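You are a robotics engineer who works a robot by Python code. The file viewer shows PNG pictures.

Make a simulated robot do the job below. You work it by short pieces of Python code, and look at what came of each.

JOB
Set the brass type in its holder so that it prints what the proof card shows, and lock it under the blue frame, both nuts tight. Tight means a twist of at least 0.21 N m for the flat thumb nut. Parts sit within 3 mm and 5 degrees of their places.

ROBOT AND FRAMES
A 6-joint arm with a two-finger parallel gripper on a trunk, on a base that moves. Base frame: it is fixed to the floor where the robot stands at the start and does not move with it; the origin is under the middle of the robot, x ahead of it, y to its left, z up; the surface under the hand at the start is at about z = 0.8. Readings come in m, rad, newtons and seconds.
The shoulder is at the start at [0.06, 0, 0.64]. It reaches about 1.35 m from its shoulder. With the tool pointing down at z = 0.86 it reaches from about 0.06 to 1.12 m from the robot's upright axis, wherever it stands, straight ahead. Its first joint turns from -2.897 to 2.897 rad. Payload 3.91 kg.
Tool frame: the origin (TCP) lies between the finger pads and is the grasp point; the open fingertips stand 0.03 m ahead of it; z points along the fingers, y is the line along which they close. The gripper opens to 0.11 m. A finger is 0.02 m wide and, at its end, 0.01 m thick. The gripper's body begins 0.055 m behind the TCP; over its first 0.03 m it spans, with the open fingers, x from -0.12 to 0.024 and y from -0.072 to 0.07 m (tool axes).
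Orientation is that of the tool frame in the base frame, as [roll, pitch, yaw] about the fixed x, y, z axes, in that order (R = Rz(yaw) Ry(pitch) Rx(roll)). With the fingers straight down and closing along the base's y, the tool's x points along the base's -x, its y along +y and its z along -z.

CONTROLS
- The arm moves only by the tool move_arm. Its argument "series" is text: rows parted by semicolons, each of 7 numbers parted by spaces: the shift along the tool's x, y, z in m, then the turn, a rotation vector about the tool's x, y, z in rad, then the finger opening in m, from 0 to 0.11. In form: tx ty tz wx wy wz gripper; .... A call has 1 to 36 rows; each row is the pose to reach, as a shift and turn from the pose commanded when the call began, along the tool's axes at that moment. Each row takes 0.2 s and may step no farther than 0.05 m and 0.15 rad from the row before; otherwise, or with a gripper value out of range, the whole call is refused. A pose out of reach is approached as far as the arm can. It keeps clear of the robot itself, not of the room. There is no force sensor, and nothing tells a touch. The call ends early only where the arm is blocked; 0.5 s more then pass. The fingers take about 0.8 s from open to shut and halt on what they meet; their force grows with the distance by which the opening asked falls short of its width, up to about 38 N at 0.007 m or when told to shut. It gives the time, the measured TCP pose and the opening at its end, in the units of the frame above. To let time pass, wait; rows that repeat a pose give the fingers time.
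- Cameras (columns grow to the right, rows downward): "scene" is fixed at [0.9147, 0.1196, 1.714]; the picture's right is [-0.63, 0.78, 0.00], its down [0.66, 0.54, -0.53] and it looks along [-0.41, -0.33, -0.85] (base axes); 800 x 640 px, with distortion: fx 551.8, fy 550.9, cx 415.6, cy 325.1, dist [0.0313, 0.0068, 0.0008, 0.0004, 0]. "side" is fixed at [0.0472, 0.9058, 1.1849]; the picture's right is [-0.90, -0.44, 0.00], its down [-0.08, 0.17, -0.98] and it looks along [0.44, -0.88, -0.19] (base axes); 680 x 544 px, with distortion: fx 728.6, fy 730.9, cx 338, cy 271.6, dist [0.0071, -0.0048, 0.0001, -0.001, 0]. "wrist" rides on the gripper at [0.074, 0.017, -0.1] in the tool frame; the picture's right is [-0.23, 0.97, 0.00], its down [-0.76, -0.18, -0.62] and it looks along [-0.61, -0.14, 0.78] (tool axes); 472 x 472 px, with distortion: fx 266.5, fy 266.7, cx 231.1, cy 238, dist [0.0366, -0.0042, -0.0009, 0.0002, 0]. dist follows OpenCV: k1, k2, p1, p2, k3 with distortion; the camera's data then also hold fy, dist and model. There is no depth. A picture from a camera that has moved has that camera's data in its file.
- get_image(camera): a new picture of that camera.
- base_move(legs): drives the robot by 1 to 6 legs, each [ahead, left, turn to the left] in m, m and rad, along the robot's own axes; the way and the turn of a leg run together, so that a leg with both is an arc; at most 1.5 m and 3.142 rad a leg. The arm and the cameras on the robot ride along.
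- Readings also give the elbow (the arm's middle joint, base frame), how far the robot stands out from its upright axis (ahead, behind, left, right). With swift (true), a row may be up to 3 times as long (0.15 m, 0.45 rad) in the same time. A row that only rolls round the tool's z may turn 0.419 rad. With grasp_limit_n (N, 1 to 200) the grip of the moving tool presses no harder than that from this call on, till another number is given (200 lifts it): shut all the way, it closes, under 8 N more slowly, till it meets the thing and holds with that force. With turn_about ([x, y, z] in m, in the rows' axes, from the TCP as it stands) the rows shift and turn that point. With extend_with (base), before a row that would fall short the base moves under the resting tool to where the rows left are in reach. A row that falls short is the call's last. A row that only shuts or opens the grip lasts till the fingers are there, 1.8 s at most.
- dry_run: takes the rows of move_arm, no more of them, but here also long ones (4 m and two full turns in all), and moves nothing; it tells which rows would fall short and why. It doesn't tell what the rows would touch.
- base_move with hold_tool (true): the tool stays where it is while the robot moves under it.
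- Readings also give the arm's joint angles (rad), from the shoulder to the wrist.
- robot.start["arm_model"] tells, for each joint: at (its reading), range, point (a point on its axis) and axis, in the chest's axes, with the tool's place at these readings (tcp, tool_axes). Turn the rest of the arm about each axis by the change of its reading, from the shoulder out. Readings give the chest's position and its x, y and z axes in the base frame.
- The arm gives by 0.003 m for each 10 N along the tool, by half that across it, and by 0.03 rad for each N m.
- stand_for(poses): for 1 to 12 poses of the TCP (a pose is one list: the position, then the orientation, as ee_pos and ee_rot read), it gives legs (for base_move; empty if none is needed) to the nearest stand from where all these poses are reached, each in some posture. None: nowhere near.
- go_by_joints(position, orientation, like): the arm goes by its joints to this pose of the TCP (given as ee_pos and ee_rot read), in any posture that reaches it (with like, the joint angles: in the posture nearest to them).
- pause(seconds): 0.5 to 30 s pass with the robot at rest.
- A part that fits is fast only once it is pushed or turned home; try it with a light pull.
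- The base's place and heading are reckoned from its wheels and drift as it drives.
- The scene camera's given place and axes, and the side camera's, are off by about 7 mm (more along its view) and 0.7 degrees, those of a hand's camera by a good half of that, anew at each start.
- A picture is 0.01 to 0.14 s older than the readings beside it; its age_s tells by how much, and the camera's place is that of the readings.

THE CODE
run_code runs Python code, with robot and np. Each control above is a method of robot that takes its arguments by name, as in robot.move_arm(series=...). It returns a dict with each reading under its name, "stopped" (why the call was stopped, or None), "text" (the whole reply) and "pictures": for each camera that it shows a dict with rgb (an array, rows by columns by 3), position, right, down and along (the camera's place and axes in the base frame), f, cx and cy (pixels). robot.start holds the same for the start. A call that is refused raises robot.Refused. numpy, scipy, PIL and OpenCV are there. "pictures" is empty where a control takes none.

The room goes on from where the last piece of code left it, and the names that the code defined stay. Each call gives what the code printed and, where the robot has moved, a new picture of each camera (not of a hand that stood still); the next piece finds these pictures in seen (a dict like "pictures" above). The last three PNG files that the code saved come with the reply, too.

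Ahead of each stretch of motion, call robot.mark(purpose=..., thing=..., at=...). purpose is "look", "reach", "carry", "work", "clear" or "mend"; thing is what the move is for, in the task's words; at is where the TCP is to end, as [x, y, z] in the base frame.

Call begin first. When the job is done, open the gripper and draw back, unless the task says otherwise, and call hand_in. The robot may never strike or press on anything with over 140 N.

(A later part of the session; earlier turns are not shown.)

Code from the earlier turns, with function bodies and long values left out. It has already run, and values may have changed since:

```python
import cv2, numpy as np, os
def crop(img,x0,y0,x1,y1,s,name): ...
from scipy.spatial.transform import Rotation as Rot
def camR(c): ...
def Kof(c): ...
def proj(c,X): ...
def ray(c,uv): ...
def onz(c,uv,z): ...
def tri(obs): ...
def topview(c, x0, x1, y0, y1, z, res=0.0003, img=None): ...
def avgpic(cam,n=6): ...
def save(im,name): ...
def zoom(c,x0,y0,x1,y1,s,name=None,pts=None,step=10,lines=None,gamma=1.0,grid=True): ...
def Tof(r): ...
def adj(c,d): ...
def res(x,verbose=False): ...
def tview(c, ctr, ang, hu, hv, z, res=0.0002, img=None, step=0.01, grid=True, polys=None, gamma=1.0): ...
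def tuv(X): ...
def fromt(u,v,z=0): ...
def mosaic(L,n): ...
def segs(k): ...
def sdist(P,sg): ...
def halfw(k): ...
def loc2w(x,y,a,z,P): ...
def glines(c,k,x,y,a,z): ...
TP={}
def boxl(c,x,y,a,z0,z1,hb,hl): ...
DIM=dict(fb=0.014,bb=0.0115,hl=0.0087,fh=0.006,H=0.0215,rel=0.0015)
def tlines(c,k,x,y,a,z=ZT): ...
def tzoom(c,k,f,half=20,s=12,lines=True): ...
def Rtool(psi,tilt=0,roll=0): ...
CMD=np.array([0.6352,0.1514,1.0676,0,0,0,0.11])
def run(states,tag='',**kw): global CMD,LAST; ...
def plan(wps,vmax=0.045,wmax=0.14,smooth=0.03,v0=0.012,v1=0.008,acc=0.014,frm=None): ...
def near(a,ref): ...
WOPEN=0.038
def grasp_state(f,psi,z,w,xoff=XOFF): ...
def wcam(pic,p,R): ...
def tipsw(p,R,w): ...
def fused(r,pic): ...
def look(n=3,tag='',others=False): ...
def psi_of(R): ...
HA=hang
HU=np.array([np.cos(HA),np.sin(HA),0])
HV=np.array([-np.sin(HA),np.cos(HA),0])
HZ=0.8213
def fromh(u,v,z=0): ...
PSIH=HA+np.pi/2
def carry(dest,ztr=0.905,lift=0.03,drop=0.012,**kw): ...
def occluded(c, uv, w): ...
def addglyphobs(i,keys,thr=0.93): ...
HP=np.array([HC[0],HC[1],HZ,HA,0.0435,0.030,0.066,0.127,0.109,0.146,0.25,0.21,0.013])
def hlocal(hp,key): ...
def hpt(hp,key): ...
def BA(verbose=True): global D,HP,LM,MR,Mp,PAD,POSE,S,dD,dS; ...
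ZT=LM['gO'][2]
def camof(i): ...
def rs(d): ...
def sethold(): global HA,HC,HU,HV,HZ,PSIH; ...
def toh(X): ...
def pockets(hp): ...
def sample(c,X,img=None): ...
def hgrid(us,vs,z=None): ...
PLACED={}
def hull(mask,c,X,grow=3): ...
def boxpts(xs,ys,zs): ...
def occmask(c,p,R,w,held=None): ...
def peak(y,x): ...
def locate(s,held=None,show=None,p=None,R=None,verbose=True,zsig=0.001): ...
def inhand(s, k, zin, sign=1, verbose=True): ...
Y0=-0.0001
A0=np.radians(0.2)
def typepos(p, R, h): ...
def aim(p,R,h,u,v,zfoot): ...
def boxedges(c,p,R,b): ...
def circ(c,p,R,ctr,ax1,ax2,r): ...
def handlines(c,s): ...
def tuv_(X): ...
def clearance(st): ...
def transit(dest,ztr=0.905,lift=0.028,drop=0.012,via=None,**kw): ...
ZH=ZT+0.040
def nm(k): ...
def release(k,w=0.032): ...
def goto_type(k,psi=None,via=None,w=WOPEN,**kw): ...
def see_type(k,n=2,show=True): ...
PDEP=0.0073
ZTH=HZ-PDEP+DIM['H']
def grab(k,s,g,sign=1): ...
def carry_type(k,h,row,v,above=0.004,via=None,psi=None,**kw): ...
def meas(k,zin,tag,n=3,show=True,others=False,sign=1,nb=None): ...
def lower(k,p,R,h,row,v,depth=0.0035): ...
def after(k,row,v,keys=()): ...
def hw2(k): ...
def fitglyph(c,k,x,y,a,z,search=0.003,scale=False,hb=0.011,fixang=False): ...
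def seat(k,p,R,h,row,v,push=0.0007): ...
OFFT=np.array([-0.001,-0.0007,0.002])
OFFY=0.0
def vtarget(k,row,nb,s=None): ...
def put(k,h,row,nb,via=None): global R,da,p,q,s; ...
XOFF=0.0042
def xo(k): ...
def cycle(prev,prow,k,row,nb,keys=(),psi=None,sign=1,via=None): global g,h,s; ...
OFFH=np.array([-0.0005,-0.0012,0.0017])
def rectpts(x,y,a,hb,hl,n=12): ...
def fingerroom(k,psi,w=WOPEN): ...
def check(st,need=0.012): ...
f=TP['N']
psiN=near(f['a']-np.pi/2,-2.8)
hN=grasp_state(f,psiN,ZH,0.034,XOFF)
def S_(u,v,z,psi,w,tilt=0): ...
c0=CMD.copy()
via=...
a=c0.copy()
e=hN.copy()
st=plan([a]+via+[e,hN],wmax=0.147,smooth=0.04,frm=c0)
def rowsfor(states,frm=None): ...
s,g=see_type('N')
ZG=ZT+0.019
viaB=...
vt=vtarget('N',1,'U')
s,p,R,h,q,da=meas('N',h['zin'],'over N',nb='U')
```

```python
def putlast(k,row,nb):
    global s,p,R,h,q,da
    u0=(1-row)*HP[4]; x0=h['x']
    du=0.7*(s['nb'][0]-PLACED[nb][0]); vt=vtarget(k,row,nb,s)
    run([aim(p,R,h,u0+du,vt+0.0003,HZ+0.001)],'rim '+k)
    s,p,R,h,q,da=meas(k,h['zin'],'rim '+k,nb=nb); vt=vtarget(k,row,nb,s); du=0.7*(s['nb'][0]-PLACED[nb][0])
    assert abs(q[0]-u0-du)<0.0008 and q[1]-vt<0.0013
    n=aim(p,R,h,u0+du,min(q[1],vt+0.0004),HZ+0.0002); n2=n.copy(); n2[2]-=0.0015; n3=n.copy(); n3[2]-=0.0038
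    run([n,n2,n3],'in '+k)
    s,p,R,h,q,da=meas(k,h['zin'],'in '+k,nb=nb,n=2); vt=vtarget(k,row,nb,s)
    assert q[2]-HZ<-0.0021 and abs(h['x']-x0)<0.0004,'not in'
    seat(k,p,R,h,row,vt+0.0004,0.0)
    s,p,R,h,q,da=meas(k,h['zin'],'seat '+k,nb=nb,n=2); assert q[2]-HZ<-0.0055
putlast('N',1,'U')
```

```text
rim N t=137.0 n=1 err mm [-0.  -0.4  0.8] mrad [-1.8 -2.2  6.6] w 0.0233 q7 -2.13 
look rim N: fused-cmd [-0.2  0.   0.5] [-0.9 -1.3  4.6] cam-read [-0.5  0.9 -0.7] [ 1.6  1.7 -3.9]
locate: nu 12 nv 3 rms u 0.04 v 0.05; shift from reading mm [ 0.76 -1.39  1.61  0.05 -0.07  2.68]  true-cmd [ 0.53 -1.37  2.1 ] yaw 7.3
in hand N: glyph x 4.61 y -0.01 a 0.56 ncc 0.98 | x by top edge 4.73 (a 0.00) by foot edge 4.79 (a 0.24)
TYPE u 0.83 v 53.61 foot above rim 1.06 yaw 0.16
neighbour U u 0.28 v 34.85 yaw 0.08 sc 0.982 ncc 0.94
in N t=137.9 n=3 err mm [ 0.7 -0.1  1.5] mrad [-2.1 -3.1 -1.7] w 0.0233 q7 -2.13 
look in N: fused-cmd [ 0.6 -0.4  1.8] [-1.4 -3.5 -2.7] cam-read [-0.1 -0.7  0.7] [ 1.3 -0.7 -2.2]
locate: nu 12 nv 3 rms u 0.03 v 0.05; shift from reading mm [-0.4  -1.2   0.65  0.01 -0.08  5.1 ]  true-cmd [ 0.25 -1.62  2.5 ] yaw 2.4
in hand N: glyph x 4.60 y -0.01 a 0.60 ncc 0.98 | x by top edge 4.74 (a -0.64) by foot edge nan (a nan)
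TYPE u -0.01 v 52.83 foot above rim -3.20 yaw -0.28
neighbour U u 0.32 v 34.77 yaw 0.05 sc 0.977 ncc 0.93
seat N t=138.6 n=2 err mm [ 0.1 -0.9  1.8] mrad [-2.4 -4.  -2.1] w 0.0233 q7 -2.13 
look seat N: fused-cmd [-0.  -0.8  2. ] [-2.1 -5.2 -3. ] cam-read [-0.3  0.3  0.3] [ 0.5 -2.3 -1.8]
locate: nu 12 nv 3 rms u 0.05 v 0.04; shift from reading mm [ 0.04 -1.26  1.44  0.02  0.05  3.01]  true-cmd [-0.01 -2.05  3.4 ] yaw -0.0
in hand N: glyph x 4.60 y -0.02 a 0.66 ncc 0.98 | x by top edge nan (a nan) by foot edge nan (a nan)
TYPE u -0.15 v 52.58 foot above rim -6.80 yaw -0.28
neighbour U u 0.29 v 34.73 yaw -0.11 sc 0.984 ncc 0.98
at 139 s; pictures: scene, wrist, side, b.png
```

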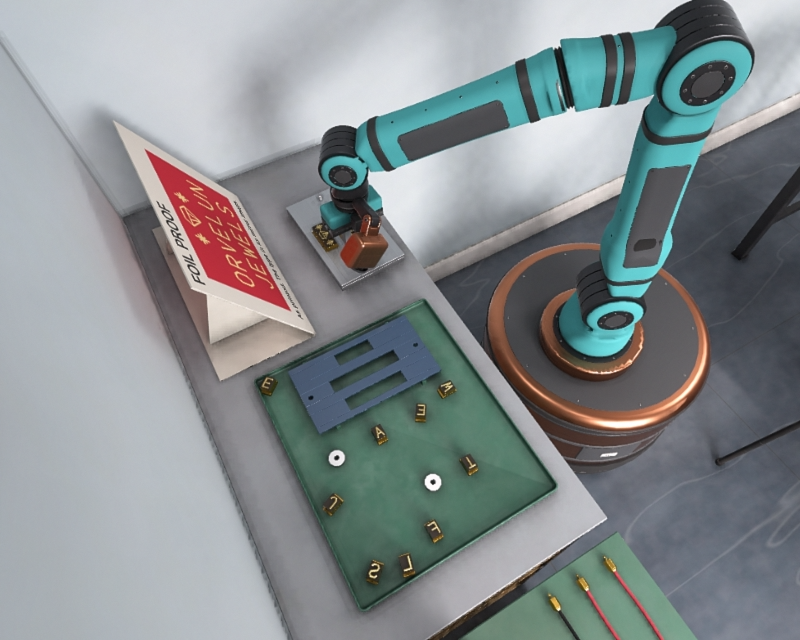

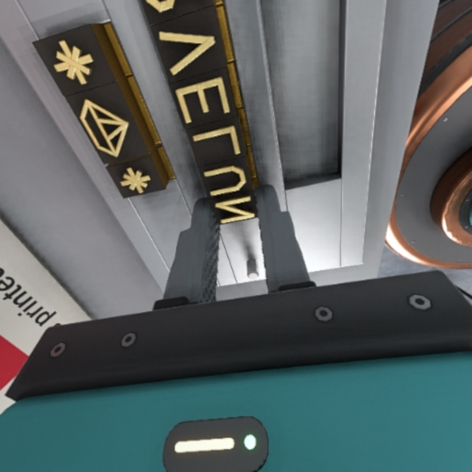

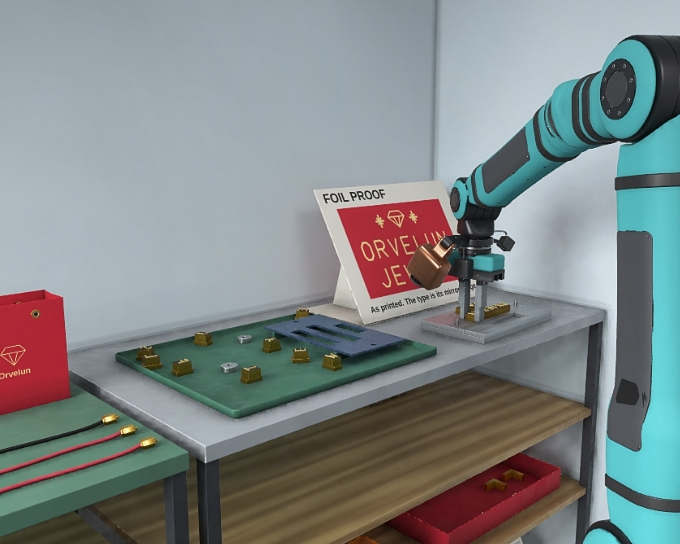

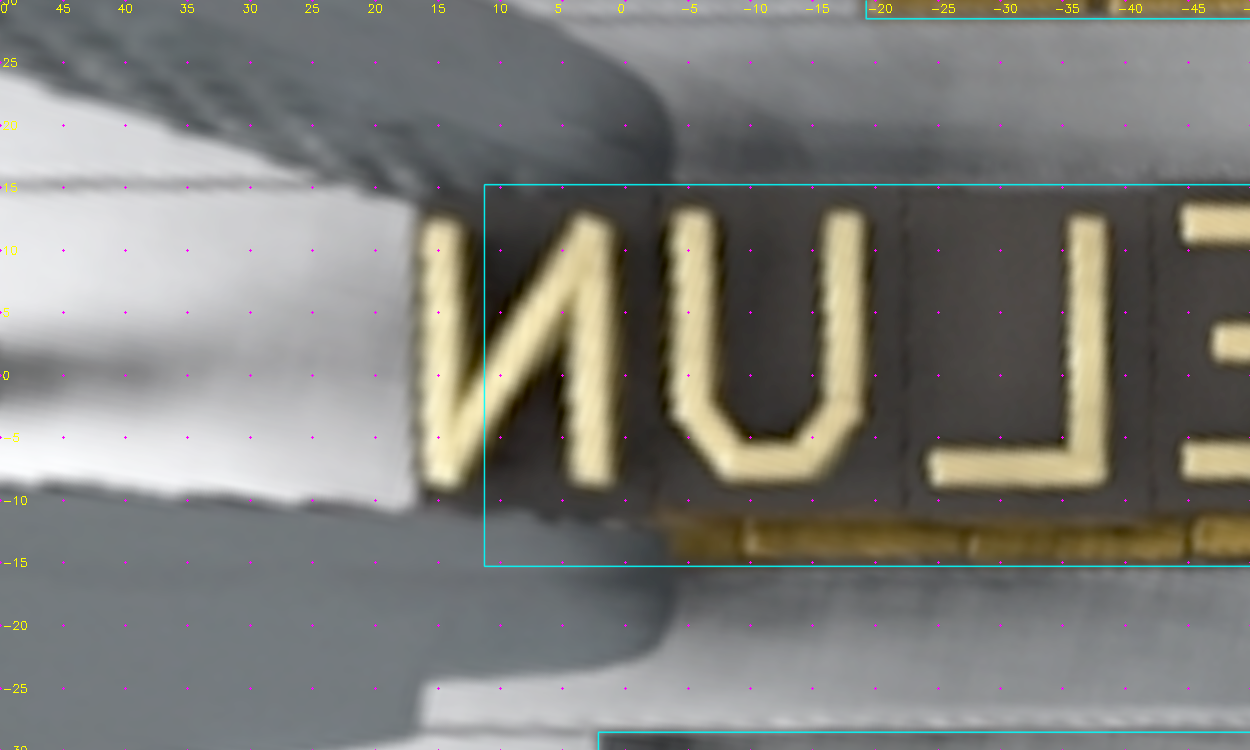

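```python
def carry_type(k,h,row,v,above=0.004,via=None,psi=None,**kw):
    psi=PSIH-A0-OFFY if psi is None else psi
    X=fromh((1-row)*HP[4],v,HZ+above)-Rtool(psi)@[h['x'],Y0,h['zin']+DIM['H']]
    st=transit(np.r_[X-OFFH,psi,0,0,0],via=via,lift=0.03,drop=0.028,v1=0.005,acc=0.012,**kw); check(st)
    A=np.array(st); T=np.array([np.interp(np.linspace(0,len(A)-1,400),np.arange(len(A)),A[:,j]) for j in range(3)]).T[200:]
    low=T[T[:,2]-A[-1,2]<0.016]; print('sideways offset while the foot is low: %.1f mm'%(np.abs((low-A[-1,:3])@HU).max()*1e3)); assert np.abs((low-A[-1,:3])@HU).max()<0.004
    robot.mark(purpose='carry',thing=nm(k),at=list(X-[0,0,above+PDEP]))
    run(st,'over '+k)
def cycle(prev,prow,k,row,nb,keys=(),psi=None,sign=1,via=None,w=WOPEN,dz=0.0):
    global s,g,h,ZG
    release(prev); after(prev,prow,q[1],keys)
    goto_type(k,psi=psi,via=via,w=w); s,g=see_type(k); assert g['ncc']>0.85
    ZG=ZT+0.019+dz; h=grab(k,s,g,sign); ZG=ZT+0.019; assert h['x']>0.0018 or nb is None
    h=put(k,h,row,nb)
cycle('N',1,'J',2,None,['U'],w=0.034,dz=0.001)
```

```text
open N t=139.2 n=1 err mm [-0.2 -1.   0.8] mrad [-0.5 -4.7 -2.1] w 0.0325 q7 -2.14 
look open N: fused-cmd [-1.  -0.8  0.5] [ 0.7 -5.3 -3.6] cam-read [-1.6  0.5 -0.5] [ 2.4 -1.2 -3. ]
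locate: nu 11 nv 2 rms u 0.03 v 0.04; shift from reading mm [-0.54 -1.29  1.04 -0.01 -0.15  4.64]  true-cmd [-1.52 -2.06  1.56] yaw 1.0
 placed N u -0.06 v 52.84 yaw 0.22 sc 0.981 ncc 0.98
 placed U u 0.38 v 34.83 yaw -0.23 sc 0.982 ncc 0.98
rows 16, least clearance 62 mm (body-back wall); every row is in reach
hover J t=143.0 n=16 err mm [-1.1 -1.6  2.2] mrad [-1.  -1.6 -1.2] w 0.0334 q7 -1.75 
look hover J: fused-cmd [-1.5 -1.1  1.8] [-1.1 -1.8 -2.8] cam-read [-1.   0.9 -0.9] [-0.3 -0.3 -3.1]
J seen off by mm 0.19 -0.63 deg -0.72 sc 0.995 ncc 0.99
down J t=144.0 n=3 err mm [ 1.1 -0.4  1.3] mrad [-2.  -1.6 -3.4] w 0.0334 q7 -1.74 
close J t=144.7 n=1 err mm [ 0.8 -0.4  1.1] mrad [ 1.   0.4 -1.4] w 0.0234 q7 -1.74 
look closed J: fused-cmd [-0.4 -0.7  1.3] [-0.2  1.3 -2.6] cam-read [-2.2 -0.6  0.5] [-2.5  1.8 -2.3]
zin 19.77
in hand J: glyph x 4.36 y -0.12 a 0.12 ncc 0.98 | x by top edge 5.02 (a 0.25) by foot edge 4.93 (a 0.87)
rows 19, least clearance 60 mm (body-card); every row is in reach
sideways offset while the foot is low: 0.8 mm
over J t=148.9 n=19 err mm [-0.  -0.3  0.9] mrad [ 0.4  7.8 -3. ] w 0.0234 q7 -2.31 
look over J: fused-cmd [ 0.4 -0.7  0.8] [ 0.3  7.1 -2.9] cam-read [ 0.9 -0.7 -0.2] [-0.4 -1.5  0.2]
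locate: nu 33 nv 0 rms u 0.07 v 0.00; shift from reading mm [ 1.12 -0.32  1.51 -0.01 -0.19 -1.33]  true-cmd [ 1.56 -0.98  2.32] yaw -4.2
in hand J: glyph x 4.38 y -0.02 a -0.01 ncc 0.98 | x by top edge 4.78 (a 0.21) by foot edge 4.77 (a 0.34)
TYPE u -42.19 v -41.76 foot above rim 4.63 yaw -0.24
in J t=149.7 n=3 err mm [ 1.  -1.3  5.1] mrad [-2.1  6.6 -7.2] w 0.0234 q7 -2.31 
look in J: fused-cmd [ 0.8 -0.7  5. ] [-2.7  4.8 -6.3] cam-read [-0.6  1.2 -0.2] [-1.2 -3.5  1.8]
locate: nu 31 nv 0 rms u 0.06 v 0.00; shift from reading mm [ 0.35 -0.11  0.83  0.05  0.25 -1.46]  true-cmd [ 1.11 -0.84  5.78] yaw -7.7
in hand J: glyph x 4.38 y -0.05 a 0.02 ncc 0.98 | x by top edge 4.81 (a 0.12) by foot edge 4.93 (a 0.29)
TYPE u -44.16 v -44.59 foot above rim -0.04 yaw -0.20
Traceback (most recent call last):
  File "code46", line 16, in <module>
    cycle('N',1,'J',2,None,['U'],w=0.034,dz=0.001)
    ~~~~~^^^^^^^^^^^^^^^^^^^^^^^^^^^^^^^^^^^^^^^^^
  File "code46", line 15, in cycle
    h=put(k,h,row,nb)
  File "code36", line 14, in put
    assert q[2]-HZ<-0.0021 and abs(h['x']-x0)<0.0004, 'not in'
           ^^^^^^^^^^^^^^^^^^^^^^^^^^^^^^^^^^^^^^^^^
AssertionError: not in
at 150 s; pictures: scene, wrist, side, c.png, a.png, b.png
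```

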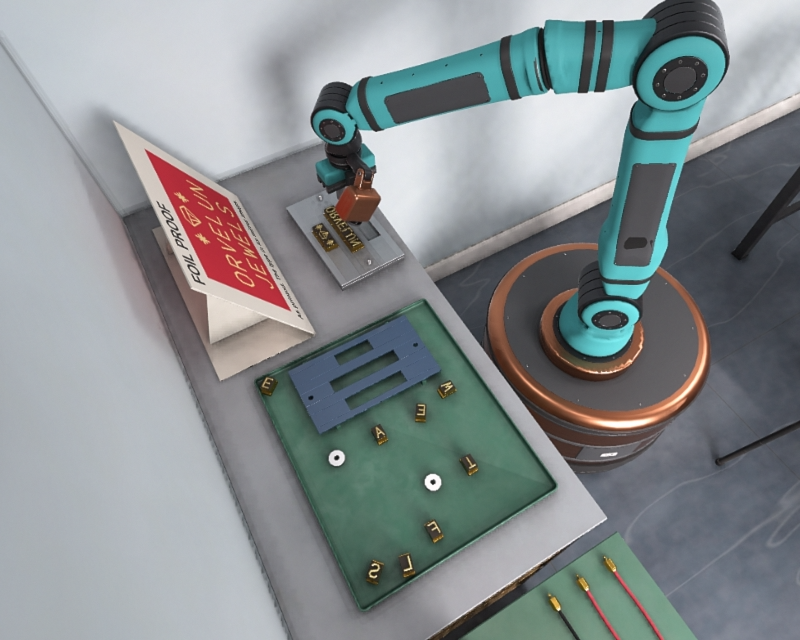

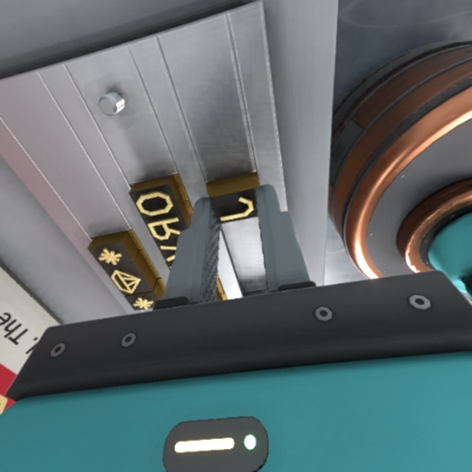

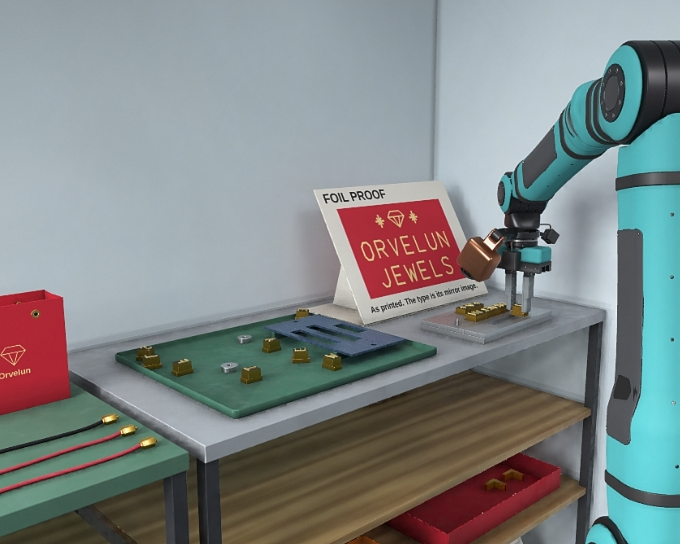

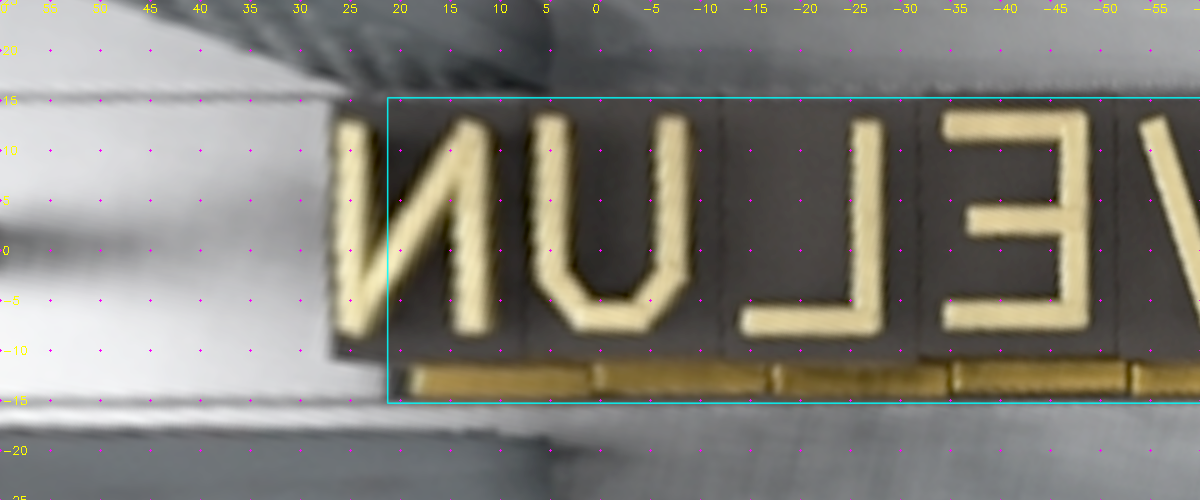

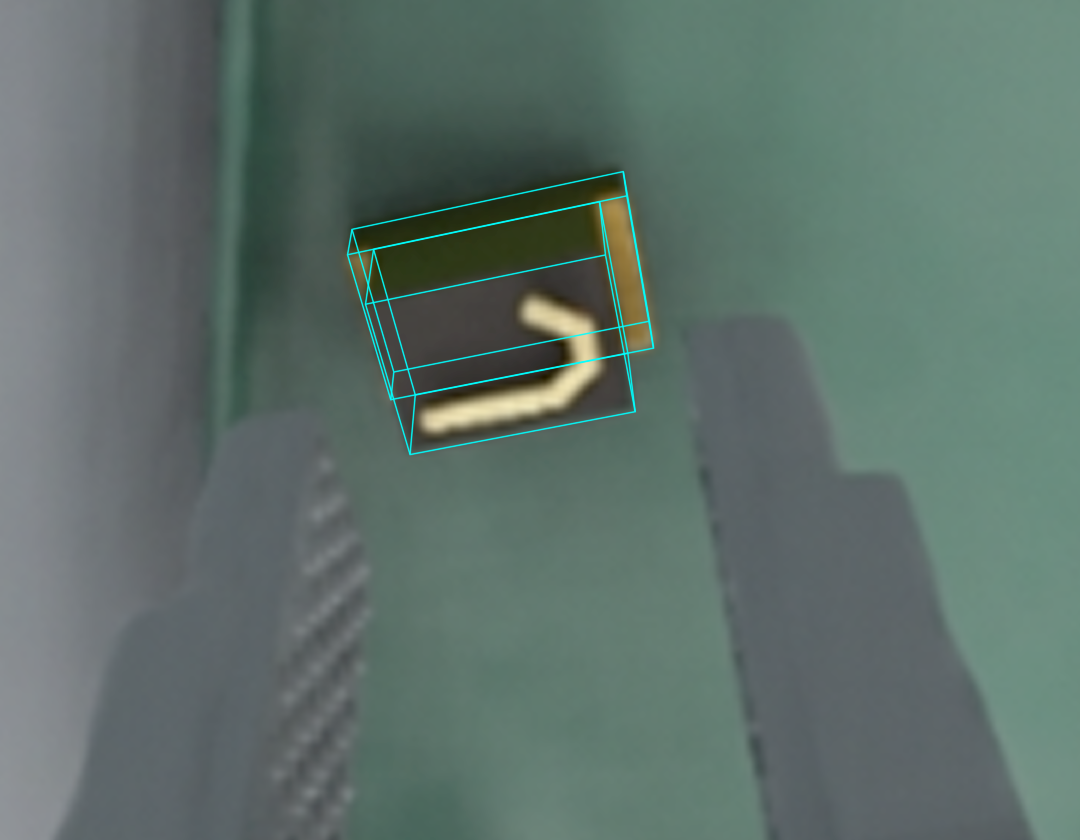

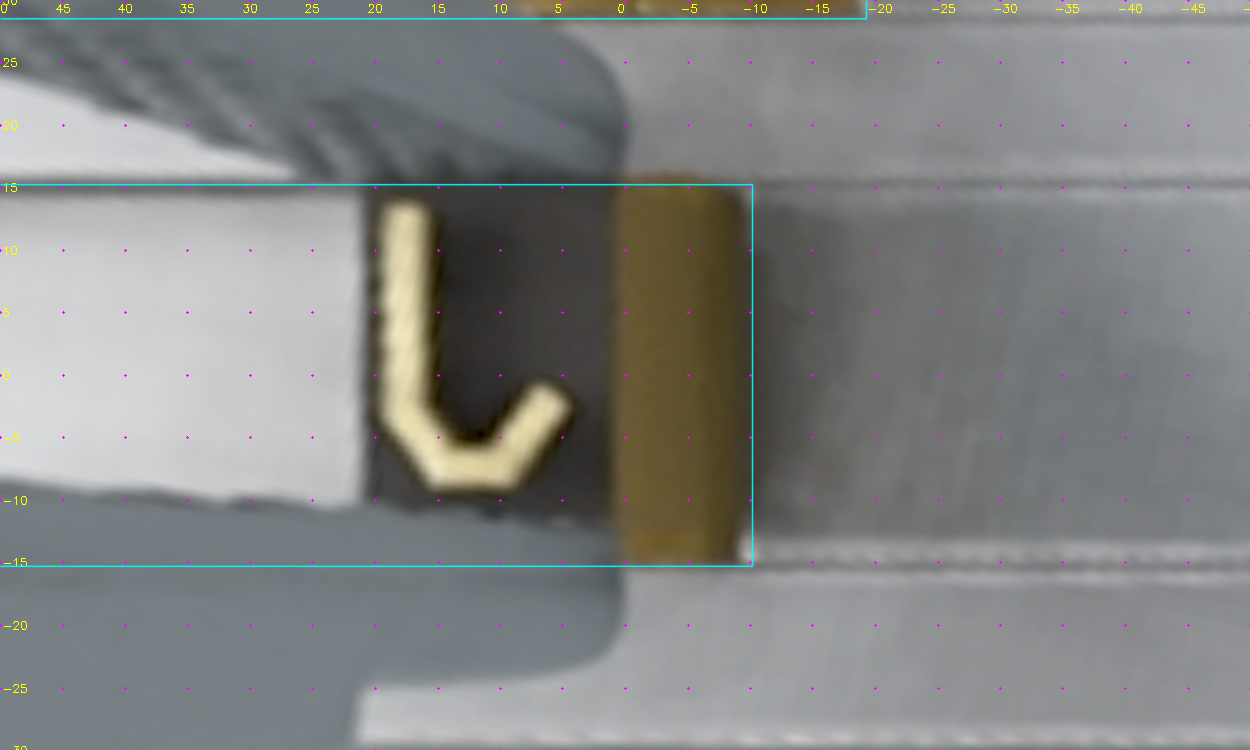

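```python
_locate0=locate
def locate(s,held=None,show=None,verbose=True):
    p,R=_locate0(s,held,verbose=False); isu,tv,e=s['ob']; nv=(~isu).sum()
    if nv<4 and PLACED:
        c=wcam(s['w'],p,R); keep=dict(PLACED); PLACED.clear()
        m=occmask(c,p,R,s['width'],held); PLACED.update(keep); d=[]
        for k,(u,v) in keep.items():
            X=fromh(u,v,ZTH); uv=proj(c,loc2w(X[0],X[1],HA,ZTH,boxpts((-.008,.008),(-.005,.005),(0,))))
            if uv.min()<5 or uv.max()>466 or m[uv[:,1].astype(int),uv[:,0].astype(int)].any(): continue
            f=fitglyph(c,k,X[0],X[1],HA,ZTH,search=0.002)
            if f and f['ncc']>0.88: d.append(toh([f['x'],f['y'],0])[0,1]-v)
            if len(d)>=3: break
        if d:
            sh=-np.median(d)*len(d)/(len(d)+nv); p=p+sh*HV; s['pl']=p
            if verbose: print('  lengthwise by glyphs',(np.array(d)*1e3).round(2))
    if verbose: print('locate nu %d nv %d rms %.2f true-cmd'%(isu.sum(),nv,np.sqrt((e**2).mean())),((p-s['cmd'][:3])*1e3).round(2))
    return p,R
p,R=locate(s,'J'); h['x']=h['xt']-0.0001; q,da=typepos(p,R,h); print(q*1e3)
robot.mark(purpose='mend',thing=nm('J'),at=list(p+0.001*HV-[0,0,0.007]))
up=CMD.copy(); up[2]+=0.0042
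n=up.copy(); n[:3]+=(-HP[4]-q[0])*HU+(vtarget('J',2,None)+0.002-q[1])*HV
n2=n.copy(); n2[2]-=0.002; n3=n.copy(); n3[2]-=0.0042
run([up,n,n2,n3],'in J again')
s,p,R,h,q,da=meas('J',h['zin'],'in J',n=2)
```

```text
lengthwise by glyphs [1.16 1.18 0.89]
locate nu 31 nv 0 rms 0.06 true-cmd [ 0.76 -1.95  5.78]
[-44.15977074 -46.29534941 819.99670963]
in J again t=150.9 n=4 err mm [ 0.5 -2.1  1.8] mrad [-0.2  5.9 -7.2] w 0.0234 q7 -2.31 
look in J: fused-cmd [-0.1 -1.7  1.4] [-0.7  5.1 -6.6] cam-read [-1.1  0.8 -0.6] [-1.  -1.7  1.2]
  lengthwise by glyphs [0.69 0.73 0.55]
locate nu 30 nv 0 rms 0.06 true-cmd [ 0.43 -2.59  2.56]
in hand J: glyph x 4.38 y -0.04 a -0.03 ncc 0.98 | x by top edge 4.78 (a 0.18) by foot edge 4.81 (a -0.53)
TYPE u -43.94 v -44.10 foot above rim -3.26 yaw -0.25
at 151 s; pictures: scene, wrist, side, b.png
```

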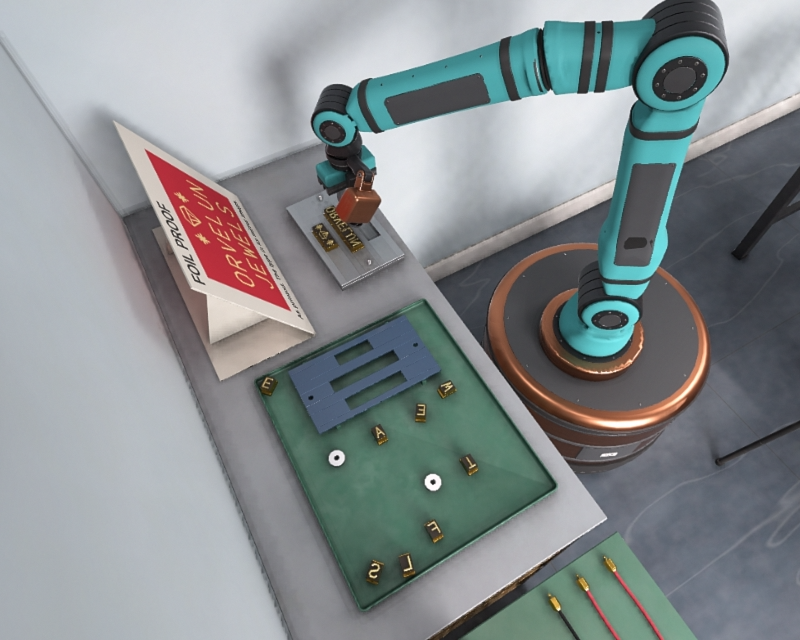

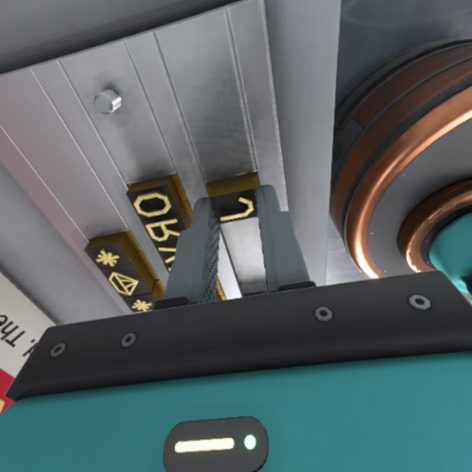

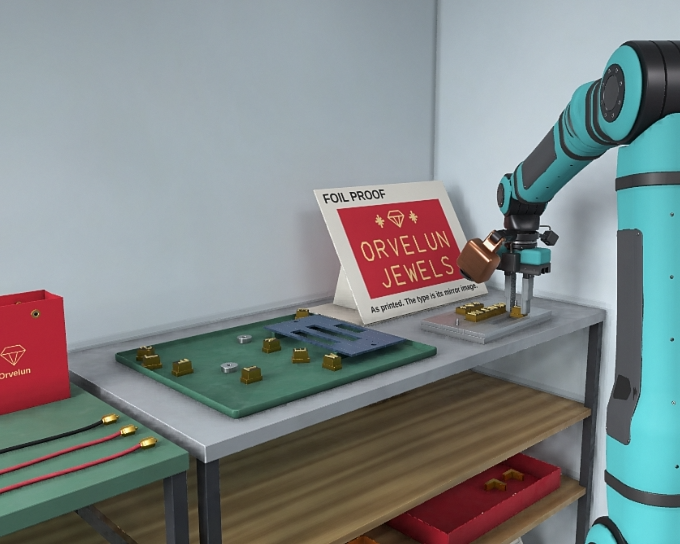

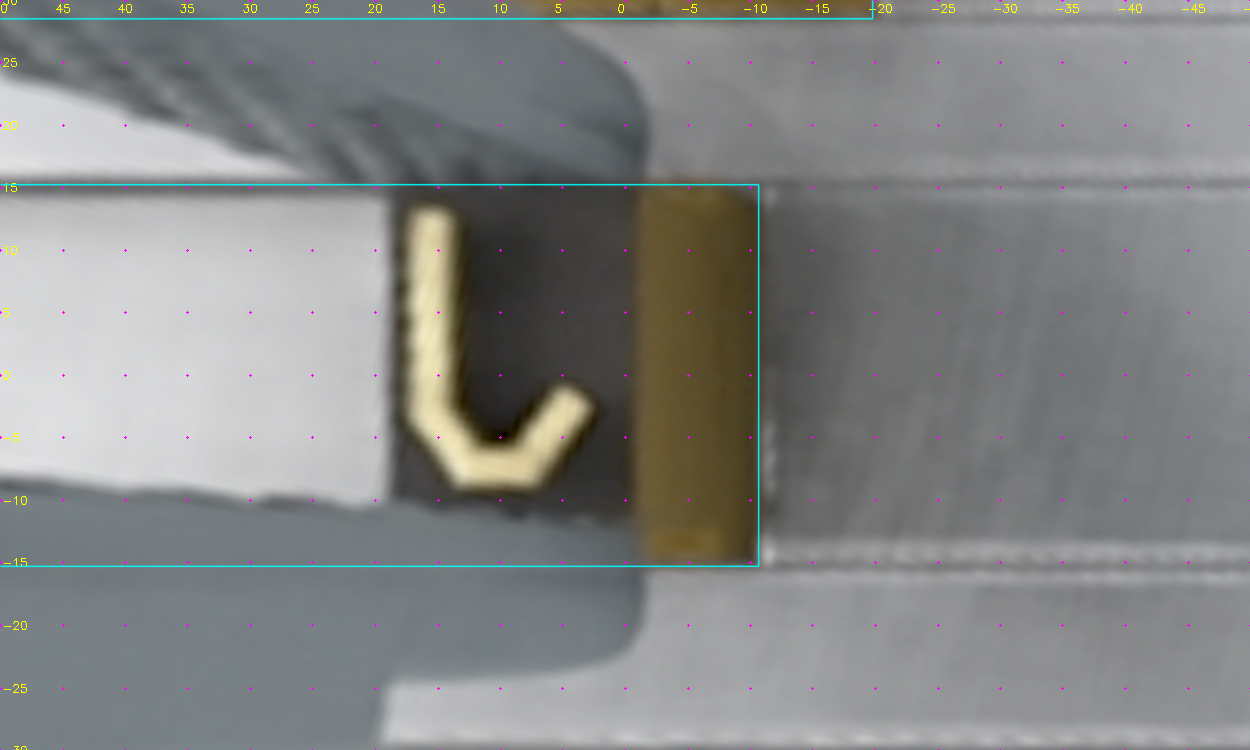

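```python
robot.mark(purpose='carry',thing=nm('J'),at=list(p-0.0015*HV-[0,0,0.004]))
seat('J',p,R,h,2,vtarget('J',2,None)+0.0003,0.0008)
s,p,R,h,q,da=meas('J',h['zin'],'seat J',n=2); assert q[2]-HZ<-0.0055
OFFH=np.array([0.0,-0.0018,0.002])
cycle('J',2,'Em',2,'J')
```

```text
seat J t=151.5 n=2 err mm [-0.  -0.2  2. ] mrad [-4.   0.6  1.7] w 0.0234 q7 -2.32 
look seat J: fused-cmd [ 0.2 -0.3  1.7] [-3.4  0.9  1.1] cam-read [ 0.3 -0.3 -0.5] [ 1.2  0.5 -1.2]
  lengthwise by glyphs [1.07 0.94 0.84]
locate nu 30 nv 0 rms 0.06 true-cmd [ 0.61 -1.45  3.02]
in hand J: glyph x 4.39 y -0.04 a -0.02 ncc 0.98 | x by top edge 4.77 (a 0.18) by foot edge nan (a nan)
TYPE u -43.85 v -45.42 foot above rim -7.24 yaw 0.22
open J t=152.1 n=1 err mm [-2.  -0.3  0.8] mrad [-4.   0.6  1.7] w 0.0321 q7 -2.33 
look open J: fused-cmd [-2.2 -0.4  0.6] [-2.6  0.1  0.3] cam-read [-0.3 -0.3 -0.4] [ 2.8 -1.1 -2.7]
  lengthwise by glyphs [0.83 0.82 0.56]
locate nu 31 nv 0 rms 0.06 true-cmd [-0.98 -1.58  1.64]
 placed J u -43.80 v -45.50 yaw -0.10 sc 1.007 ncc 0.98
rows 20, least clearance 71 mm (cop-card); every row is in reach
hover Em t=157.1 n=20 err mm [-0.9  0.3  0.5] mrad [-4.3  2.6  0.1] w 0.0378 q7 0.76 
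look hover Em: fused-cmd [-0.4  0.5 -0.1] [-4.2  2.9 -0.4] cam-read [ 1.1  0.3 -1.3] [ 0.2  0.6 -1.1]
Em seen off by mm -0.8 0.29 deg -0.17 sc 1.012 ncc 0.98
down Em t=158.1 n=3 err mm [-1.3 -0.  -0.2] mrad [-2.6  3.8  2.7] w 0.0378 q7 0.76 
close Em t=159.0 n=1 err mm [-1.4 -0.4 -0.4] mrad [-1.5  2.1  0.7] w 0.0236 q7 0.76 
look closed Em: fused-cmd [-0.8 -0.5 -0.4] [-1.3  2.5  0.5] cam-read [ 1.2 -0.2  0.1] [ 0.3  0.8 -0.2]
zin 18.88
in hand Em: glyph x 4.85 y 0.14 a 0.22 ncc 0.91 | x by top edge 4.45 (a -1.00) by foot edge 4.54 (a -0.27)
rows 21, least clearance 73 mm (cop-card); every row is in reach
sideways offset while the foot is low: 0.3 mm
over Em t=164.3 n=21 err mm [-0.8 -0.3  1.3] mrad [ 1.4  4.4 -2. ] w 0.0234 q7 -2.28 
look over Em: fused-cmd [-0.7 -0.2  1.1] [ 0.7  3.6 -2.8] cam-read [ 0.1  0.3 -0.4] [-1.4 -1.5 -1.6]
  lengthwise by glyphs [0.15 0.12 0.09]
locate nu 28 nv 1 rms 0.06 true-cmd [-0.06 -0.97  2.4 ]
in hand Em: glyph x 4.10 y 0.12 a -0.15 ncc 0.98 | x by top edge 4.28 (a -0.42) by foot edge 4.25 (a -0.51)
TYPE u -44.27 v -22.59 foot above rim 4.40 yaw -0.27
neighbour J u -44.03 v -45.67 yaw 0.22 sc 1.003 ncc 0.98
in Em t=165.4 n=3 err mm [0.2 0.9 0.8] mrad [3.3 3.8 0.3] w 0.0234 q7 -2.30 
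look in Em: fused-cmd [-0.   0.6  1.1] [ 2.6  2.6 -0.2] cam-read [-0.4 -0.7  0.5] [-1.3 -2.3 -1. ]
  lengthwise by glyphs [1.4  1.39 1.41]
locate nu 26 nv 0 rms 0.07 true-cmd [-0.25 -0.83  2.3 ]
in hand Em: glyph x 4.06 y 0.11 a -0.04 ncc 0.98 | x by top edge 4.30 (a -0.34) by foot edge 4.23 (a 3.44)
TYPE u -43.97 v -26.08 foot above rim -3.61 yaw 0.25
neighbour J u -44.06 v -45.60 yaw 0.19 sc 0.999 ncc 0.98
seat Em t=165.9 n=2 err mm [-0.6 -0.7  3.5] mrad [5.2 3.2 2.5] w 0.0234 q7 -2.30 
look seat Em: fused-cmd [-1.4 -0.4  3.6] [4.5 2.7 3.3] cam-read [-1.5  0.6  0.1] [-1.4 -1.   1.7]
  lengthwise by glyphs [-0.1  -0.19 -0.08]
locate nu 29 nv 0 rms 0.06 true-cmd [-0.21 -0.59  4.62]
in hand Em: glyph x 4.02 y 0.13 a 0.15 ncc 0.98 | x by top edge 3.87 (a 0.02) by foot edge nan (a nan)
TYPE u -43.96 v -28.25 foot above rim -5.39 yaw 0.31
neighbour J u -44.03 v -45.73 yaw 0.41 sc 1.003 ncc 0.99
gap to neighbour -0.41
Traceback (most recent call last):
  File "code48", line 6, in <module>
    cycle('J',2,'Em',2,'J')
    ~~~~~^^^^^^^^^^^^^^^^^^
  File "code46", line 15, in cycle
    h=put(k,h,row,nb)
  File "code36", line 17, in put
    assert q[2]-HZ<-0.0055
           ^^^^^^^^^^^^^^^
AssertionError
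at 166 s; pictures: scene, wrist, side, c.png, a.png, b.png
```

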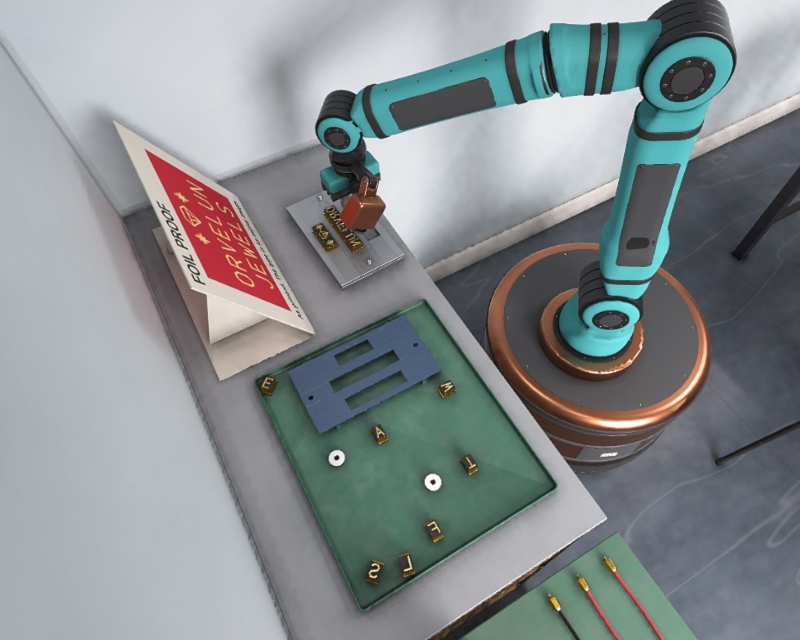

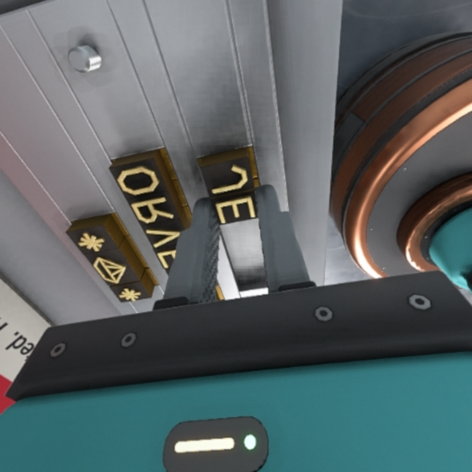

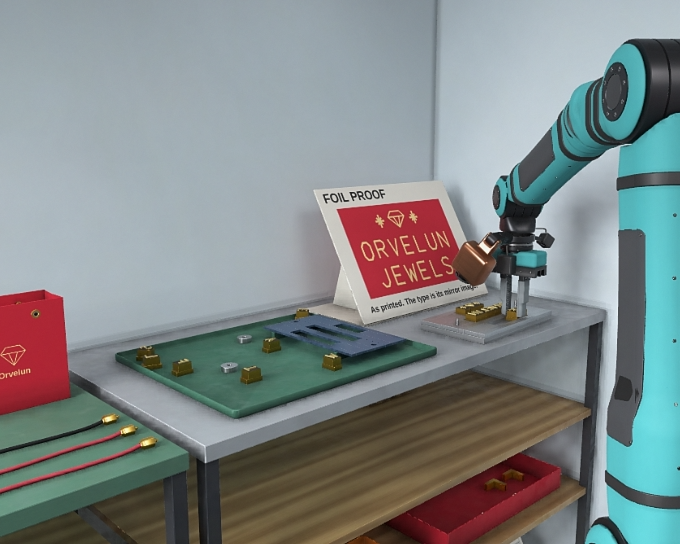

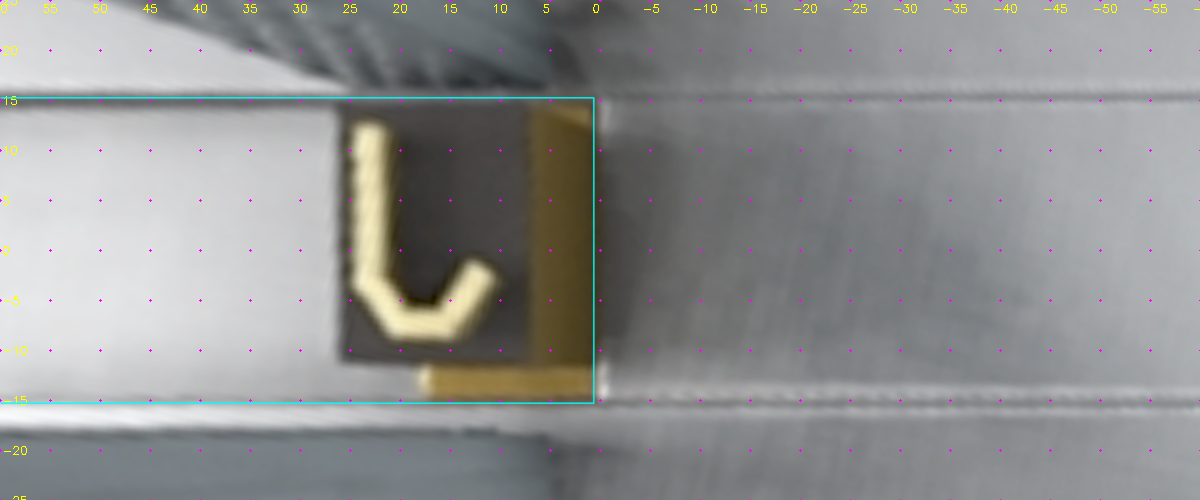

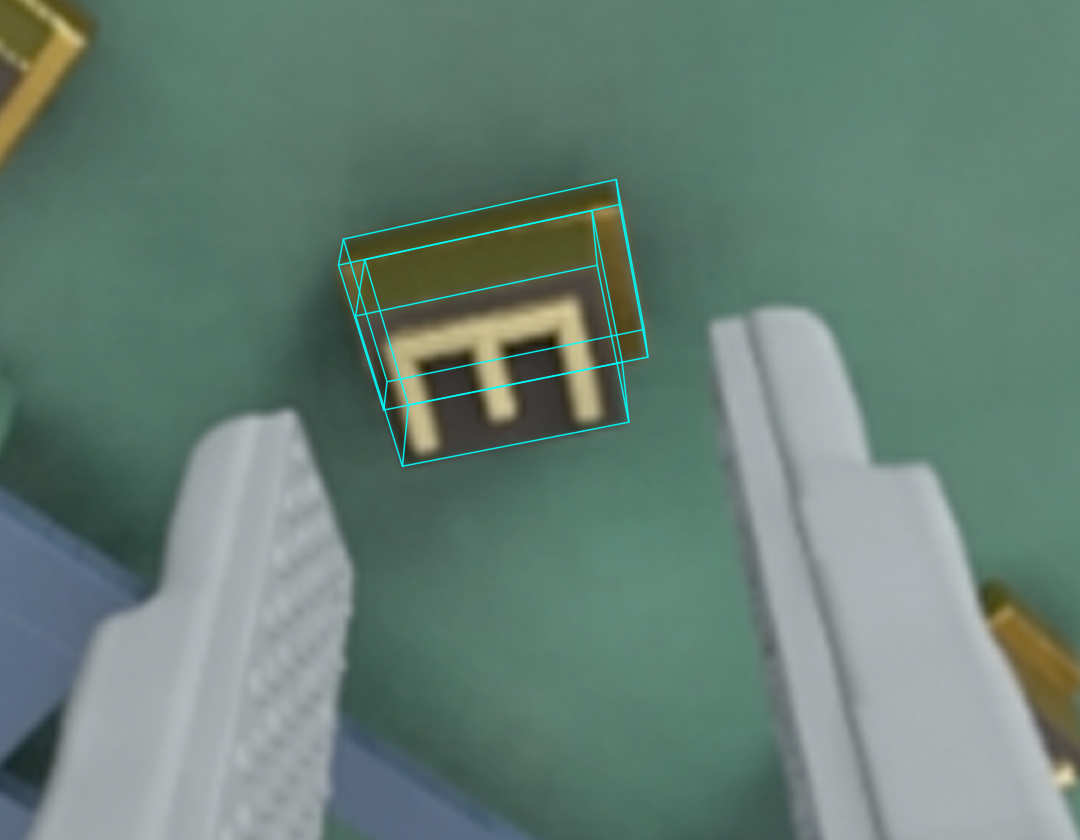

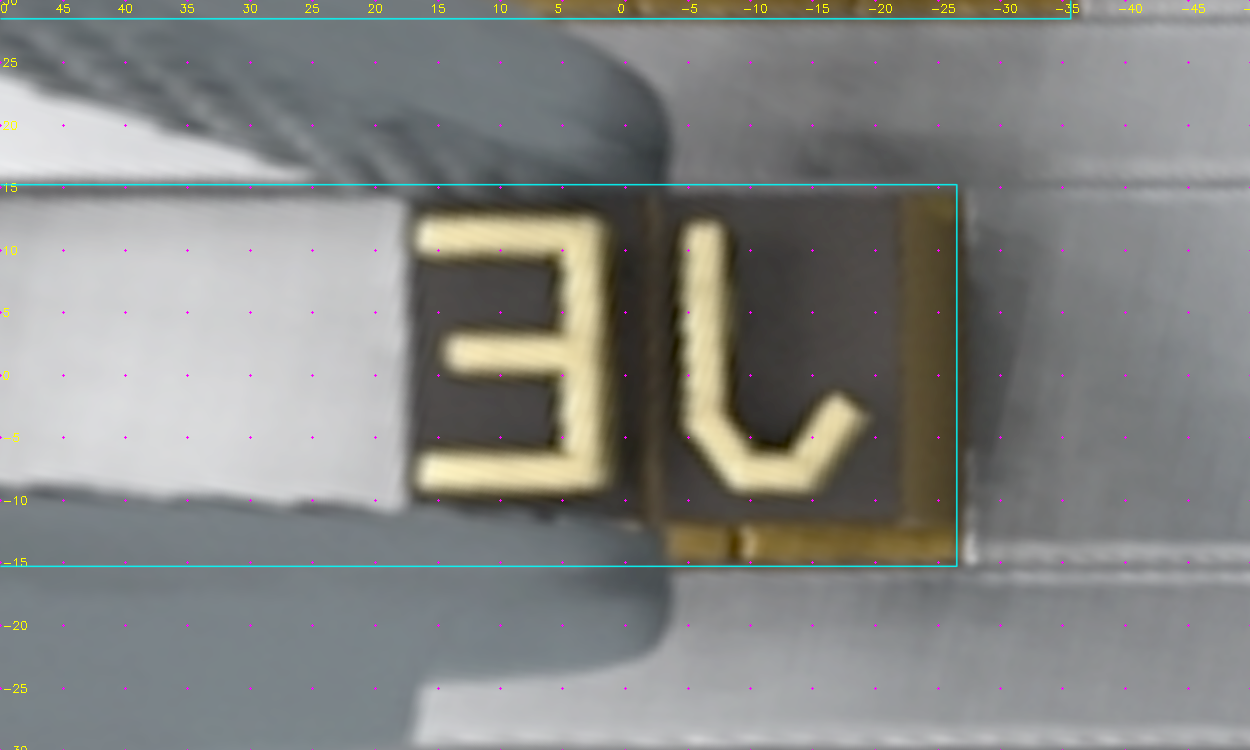

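```python
def put(k,h,row,nb,via=None):
    global s,p,R,q,da
    carry_type(k,h,row,vtarget(k,row,nb)+0.0035,via=via)
    s,p,R,h,q,da=meas(k,h['zin'],'over '+k,nb=nb); x0=h['x']; vt=vtarget(k,row,nb,s)
    assert abs(q[0]-(1-row)*HP[4])<0.003 and abs(da)<0.03 and 0.001<q[2]-HZ<0.008
    lower(k,p,R,h,row,vt+0.0015)
    s,p,R,h,q,da=meas(k,h['zin'],'in '+k,nb=nb,n=2); vt=vtarget(k,row,nb,s)
    assert q[2]-HZ<-0.0021 and abs(h['x']-x0)<0.0004, 'not in'
    seat(k,p,R,h,row,vt,0.0005)
    s,p,R,h,q,da=meas(k,h['zin'],'seat '+k,nb=nb,n=2); vt=vtarget(k,row,nb,s); print('gap to neighbour %.2f'%((q[1]-vt)*1e3))
    assert q[2]-HZ<-0.005
    return h
cycle('Em',2,'W',2,'Em',['J'])
```

```text
open Em t=166.7 n=1 err mm [-0.8  0.   0.3] mrad [ 4.6  4.4 -5.5] w 0.0322 q7 -2.29 
look open Em: fused-cmd [-0.5 -0.2 -0.1] [ 4.   4.2 -5.6] cam-read [ 0.7 -0.5 -0.8] [-1.1 -0.3 -0. ]
  lengthwise by glyphs [2.03 1.96 1.76]
locate nu 29 nv 0 rms 0.06 true-cmd [-0.25 -2.33  1.36]
 placed Em u -43.81 v -26.89 yaw 0.10 sc 1.022 ncc 0.97
 placed J u -43.95 v -45.43 yaw 0.05 sc 1.001 ncc 0.99
rows 15, least clearance 163 mm (cop-card); every row is in reach
hover W t=171.0 n=15 err mm [-0.7 -1.2  1.9] mrad [-1.2 -3.4 -2.9] w 0.0375 q7 -1.42 
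look hover W: fused-cmd [-0.4 -1.1  2. ] [-0.4 -1.5 -3.6] cam-read [0.7 0.1 0.1] [ 1.6  3.8 -1.4]
W seen off by mm 0.35 -0.16 deg -0.36 sc 1.026 ncc 0.98
down W t=172.1 n=3 err mm [ 0.1 -0.9  2. ] mrad [-1.2 -3.4 -0.2] w 0.0375 q7 -1.42 
close W t=173.0 n=1 err mm [-0.  -0.8  1.6] mrad [-2.4 -0.8 -1.2] w 0.0234 q7 -1.42 
look closed W: fused-cmd [-0.1 -0.2  1. ] [-1.4  0.5 -1.9] cam-read [-0.2  1.2 -1.1] [ 2.1  2.7 -1.4]
zin 18.53
in hand W: glyph x 4.04 y -0.20 a 0.11 ncc 0.98 | x by top edge 4.36 (a -0.63) by foot edge 4.33 (a -0.11)
rows 15, least clearance 169 mm (cop-card); every row is in reach
sideways offset while the foot is low: 0.2 mm
over W t=177.0 n=15 err mm [ 0.9 -0.9  0.3] mrad [ 3.   2.8 -5. ] w 0.0234 q7 -2.26 
look over W: fused-cmd [ 0.2 -0.6  0.5] [ 2.1  3.7 -5.2] cam-read [-1.4  0.6  0.5] [-1.8  1.9 -0.4]
  lengthwise by glyphs [-0.07 -0.06 -0.01]
locate nu 23 nv 1 rms 0.08 true-cmd [ 0.79 -2.16  2.26]
in hand W: glyph x 4.06 y -0.16 a -0.65 ncc 0.97 | x by top edge 4.19 (a -0.49) by foot edge 4.25 (a -0.84)
TYPE u -43.10 v -5.51 foot above rim 4.25 yaw -0.28
neighbour Em u -44.10 v -27.40 yaw 0.00 sc 1.024 ncc 0.97
in W t=178.0 n=3 err mm [-0.1 -0.2  1.5] mrad [1.1 0.3 1.2] w 0.0234 q7 -2.27 
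look in W: fused-cmd [ 0.2 -0.8  1.9] [ 1.4  1.  -0.2] cam-read [ 0.5 -1.3  0.7] [ 0.6  1.6 -2.9]
  lengthwise by glyphs [0.03 0.03 0.04]
locate nu 23 nv 1 rms 0.08 true-cmd [ 0.55 -1.63  2.94]
in hand W: glyph x 4.05 y -0.21 a -0.36 ncc 0.97 | x by top edge 4.19 (a -0.40) by foot edge nan (a nan)
TYPE u -44.06 v -7.59 foot above rim -2.82 yaw 0.26
neighbour Em u -44.02 v -27.33 yaw -0.21 sc 1.022 ncc 0.96
seat W t=178.6 n=2 err mm [ 0.2 -0.6  2.8] mrad [1.1 0.3 3.5] w 0.0234 q7 -2.28 
look seat W: fused-cmd [ 0.7 -0.1  3. ] [2.  0.7 2.1] cam-read [0.9 1.1 0.4] [ 1.7  1.  -2.8]
  lengthwise by glyphs [0.12 0.07 0.06]
locate nu 22 nv 1 rms 0.07 true-cmd [ 0.61 -1.57  3.71]
in hand W: glyph x 4.03 y -0.21 a -0.15 ncc 0.97 | x by top edge nan (a nan) by foot edge nan (a nan)
TYPE u -43.88 v -9.85 foot above rim -6.92 yaw 0.15
neighbour Em u -43.92 v -27.49 yaw -0.19 sc 1.018 ncc 0.98
gap to neighbour -0.26
at 179 s; pictures: scene, wrist, side, c.png, a.png, b.png
```

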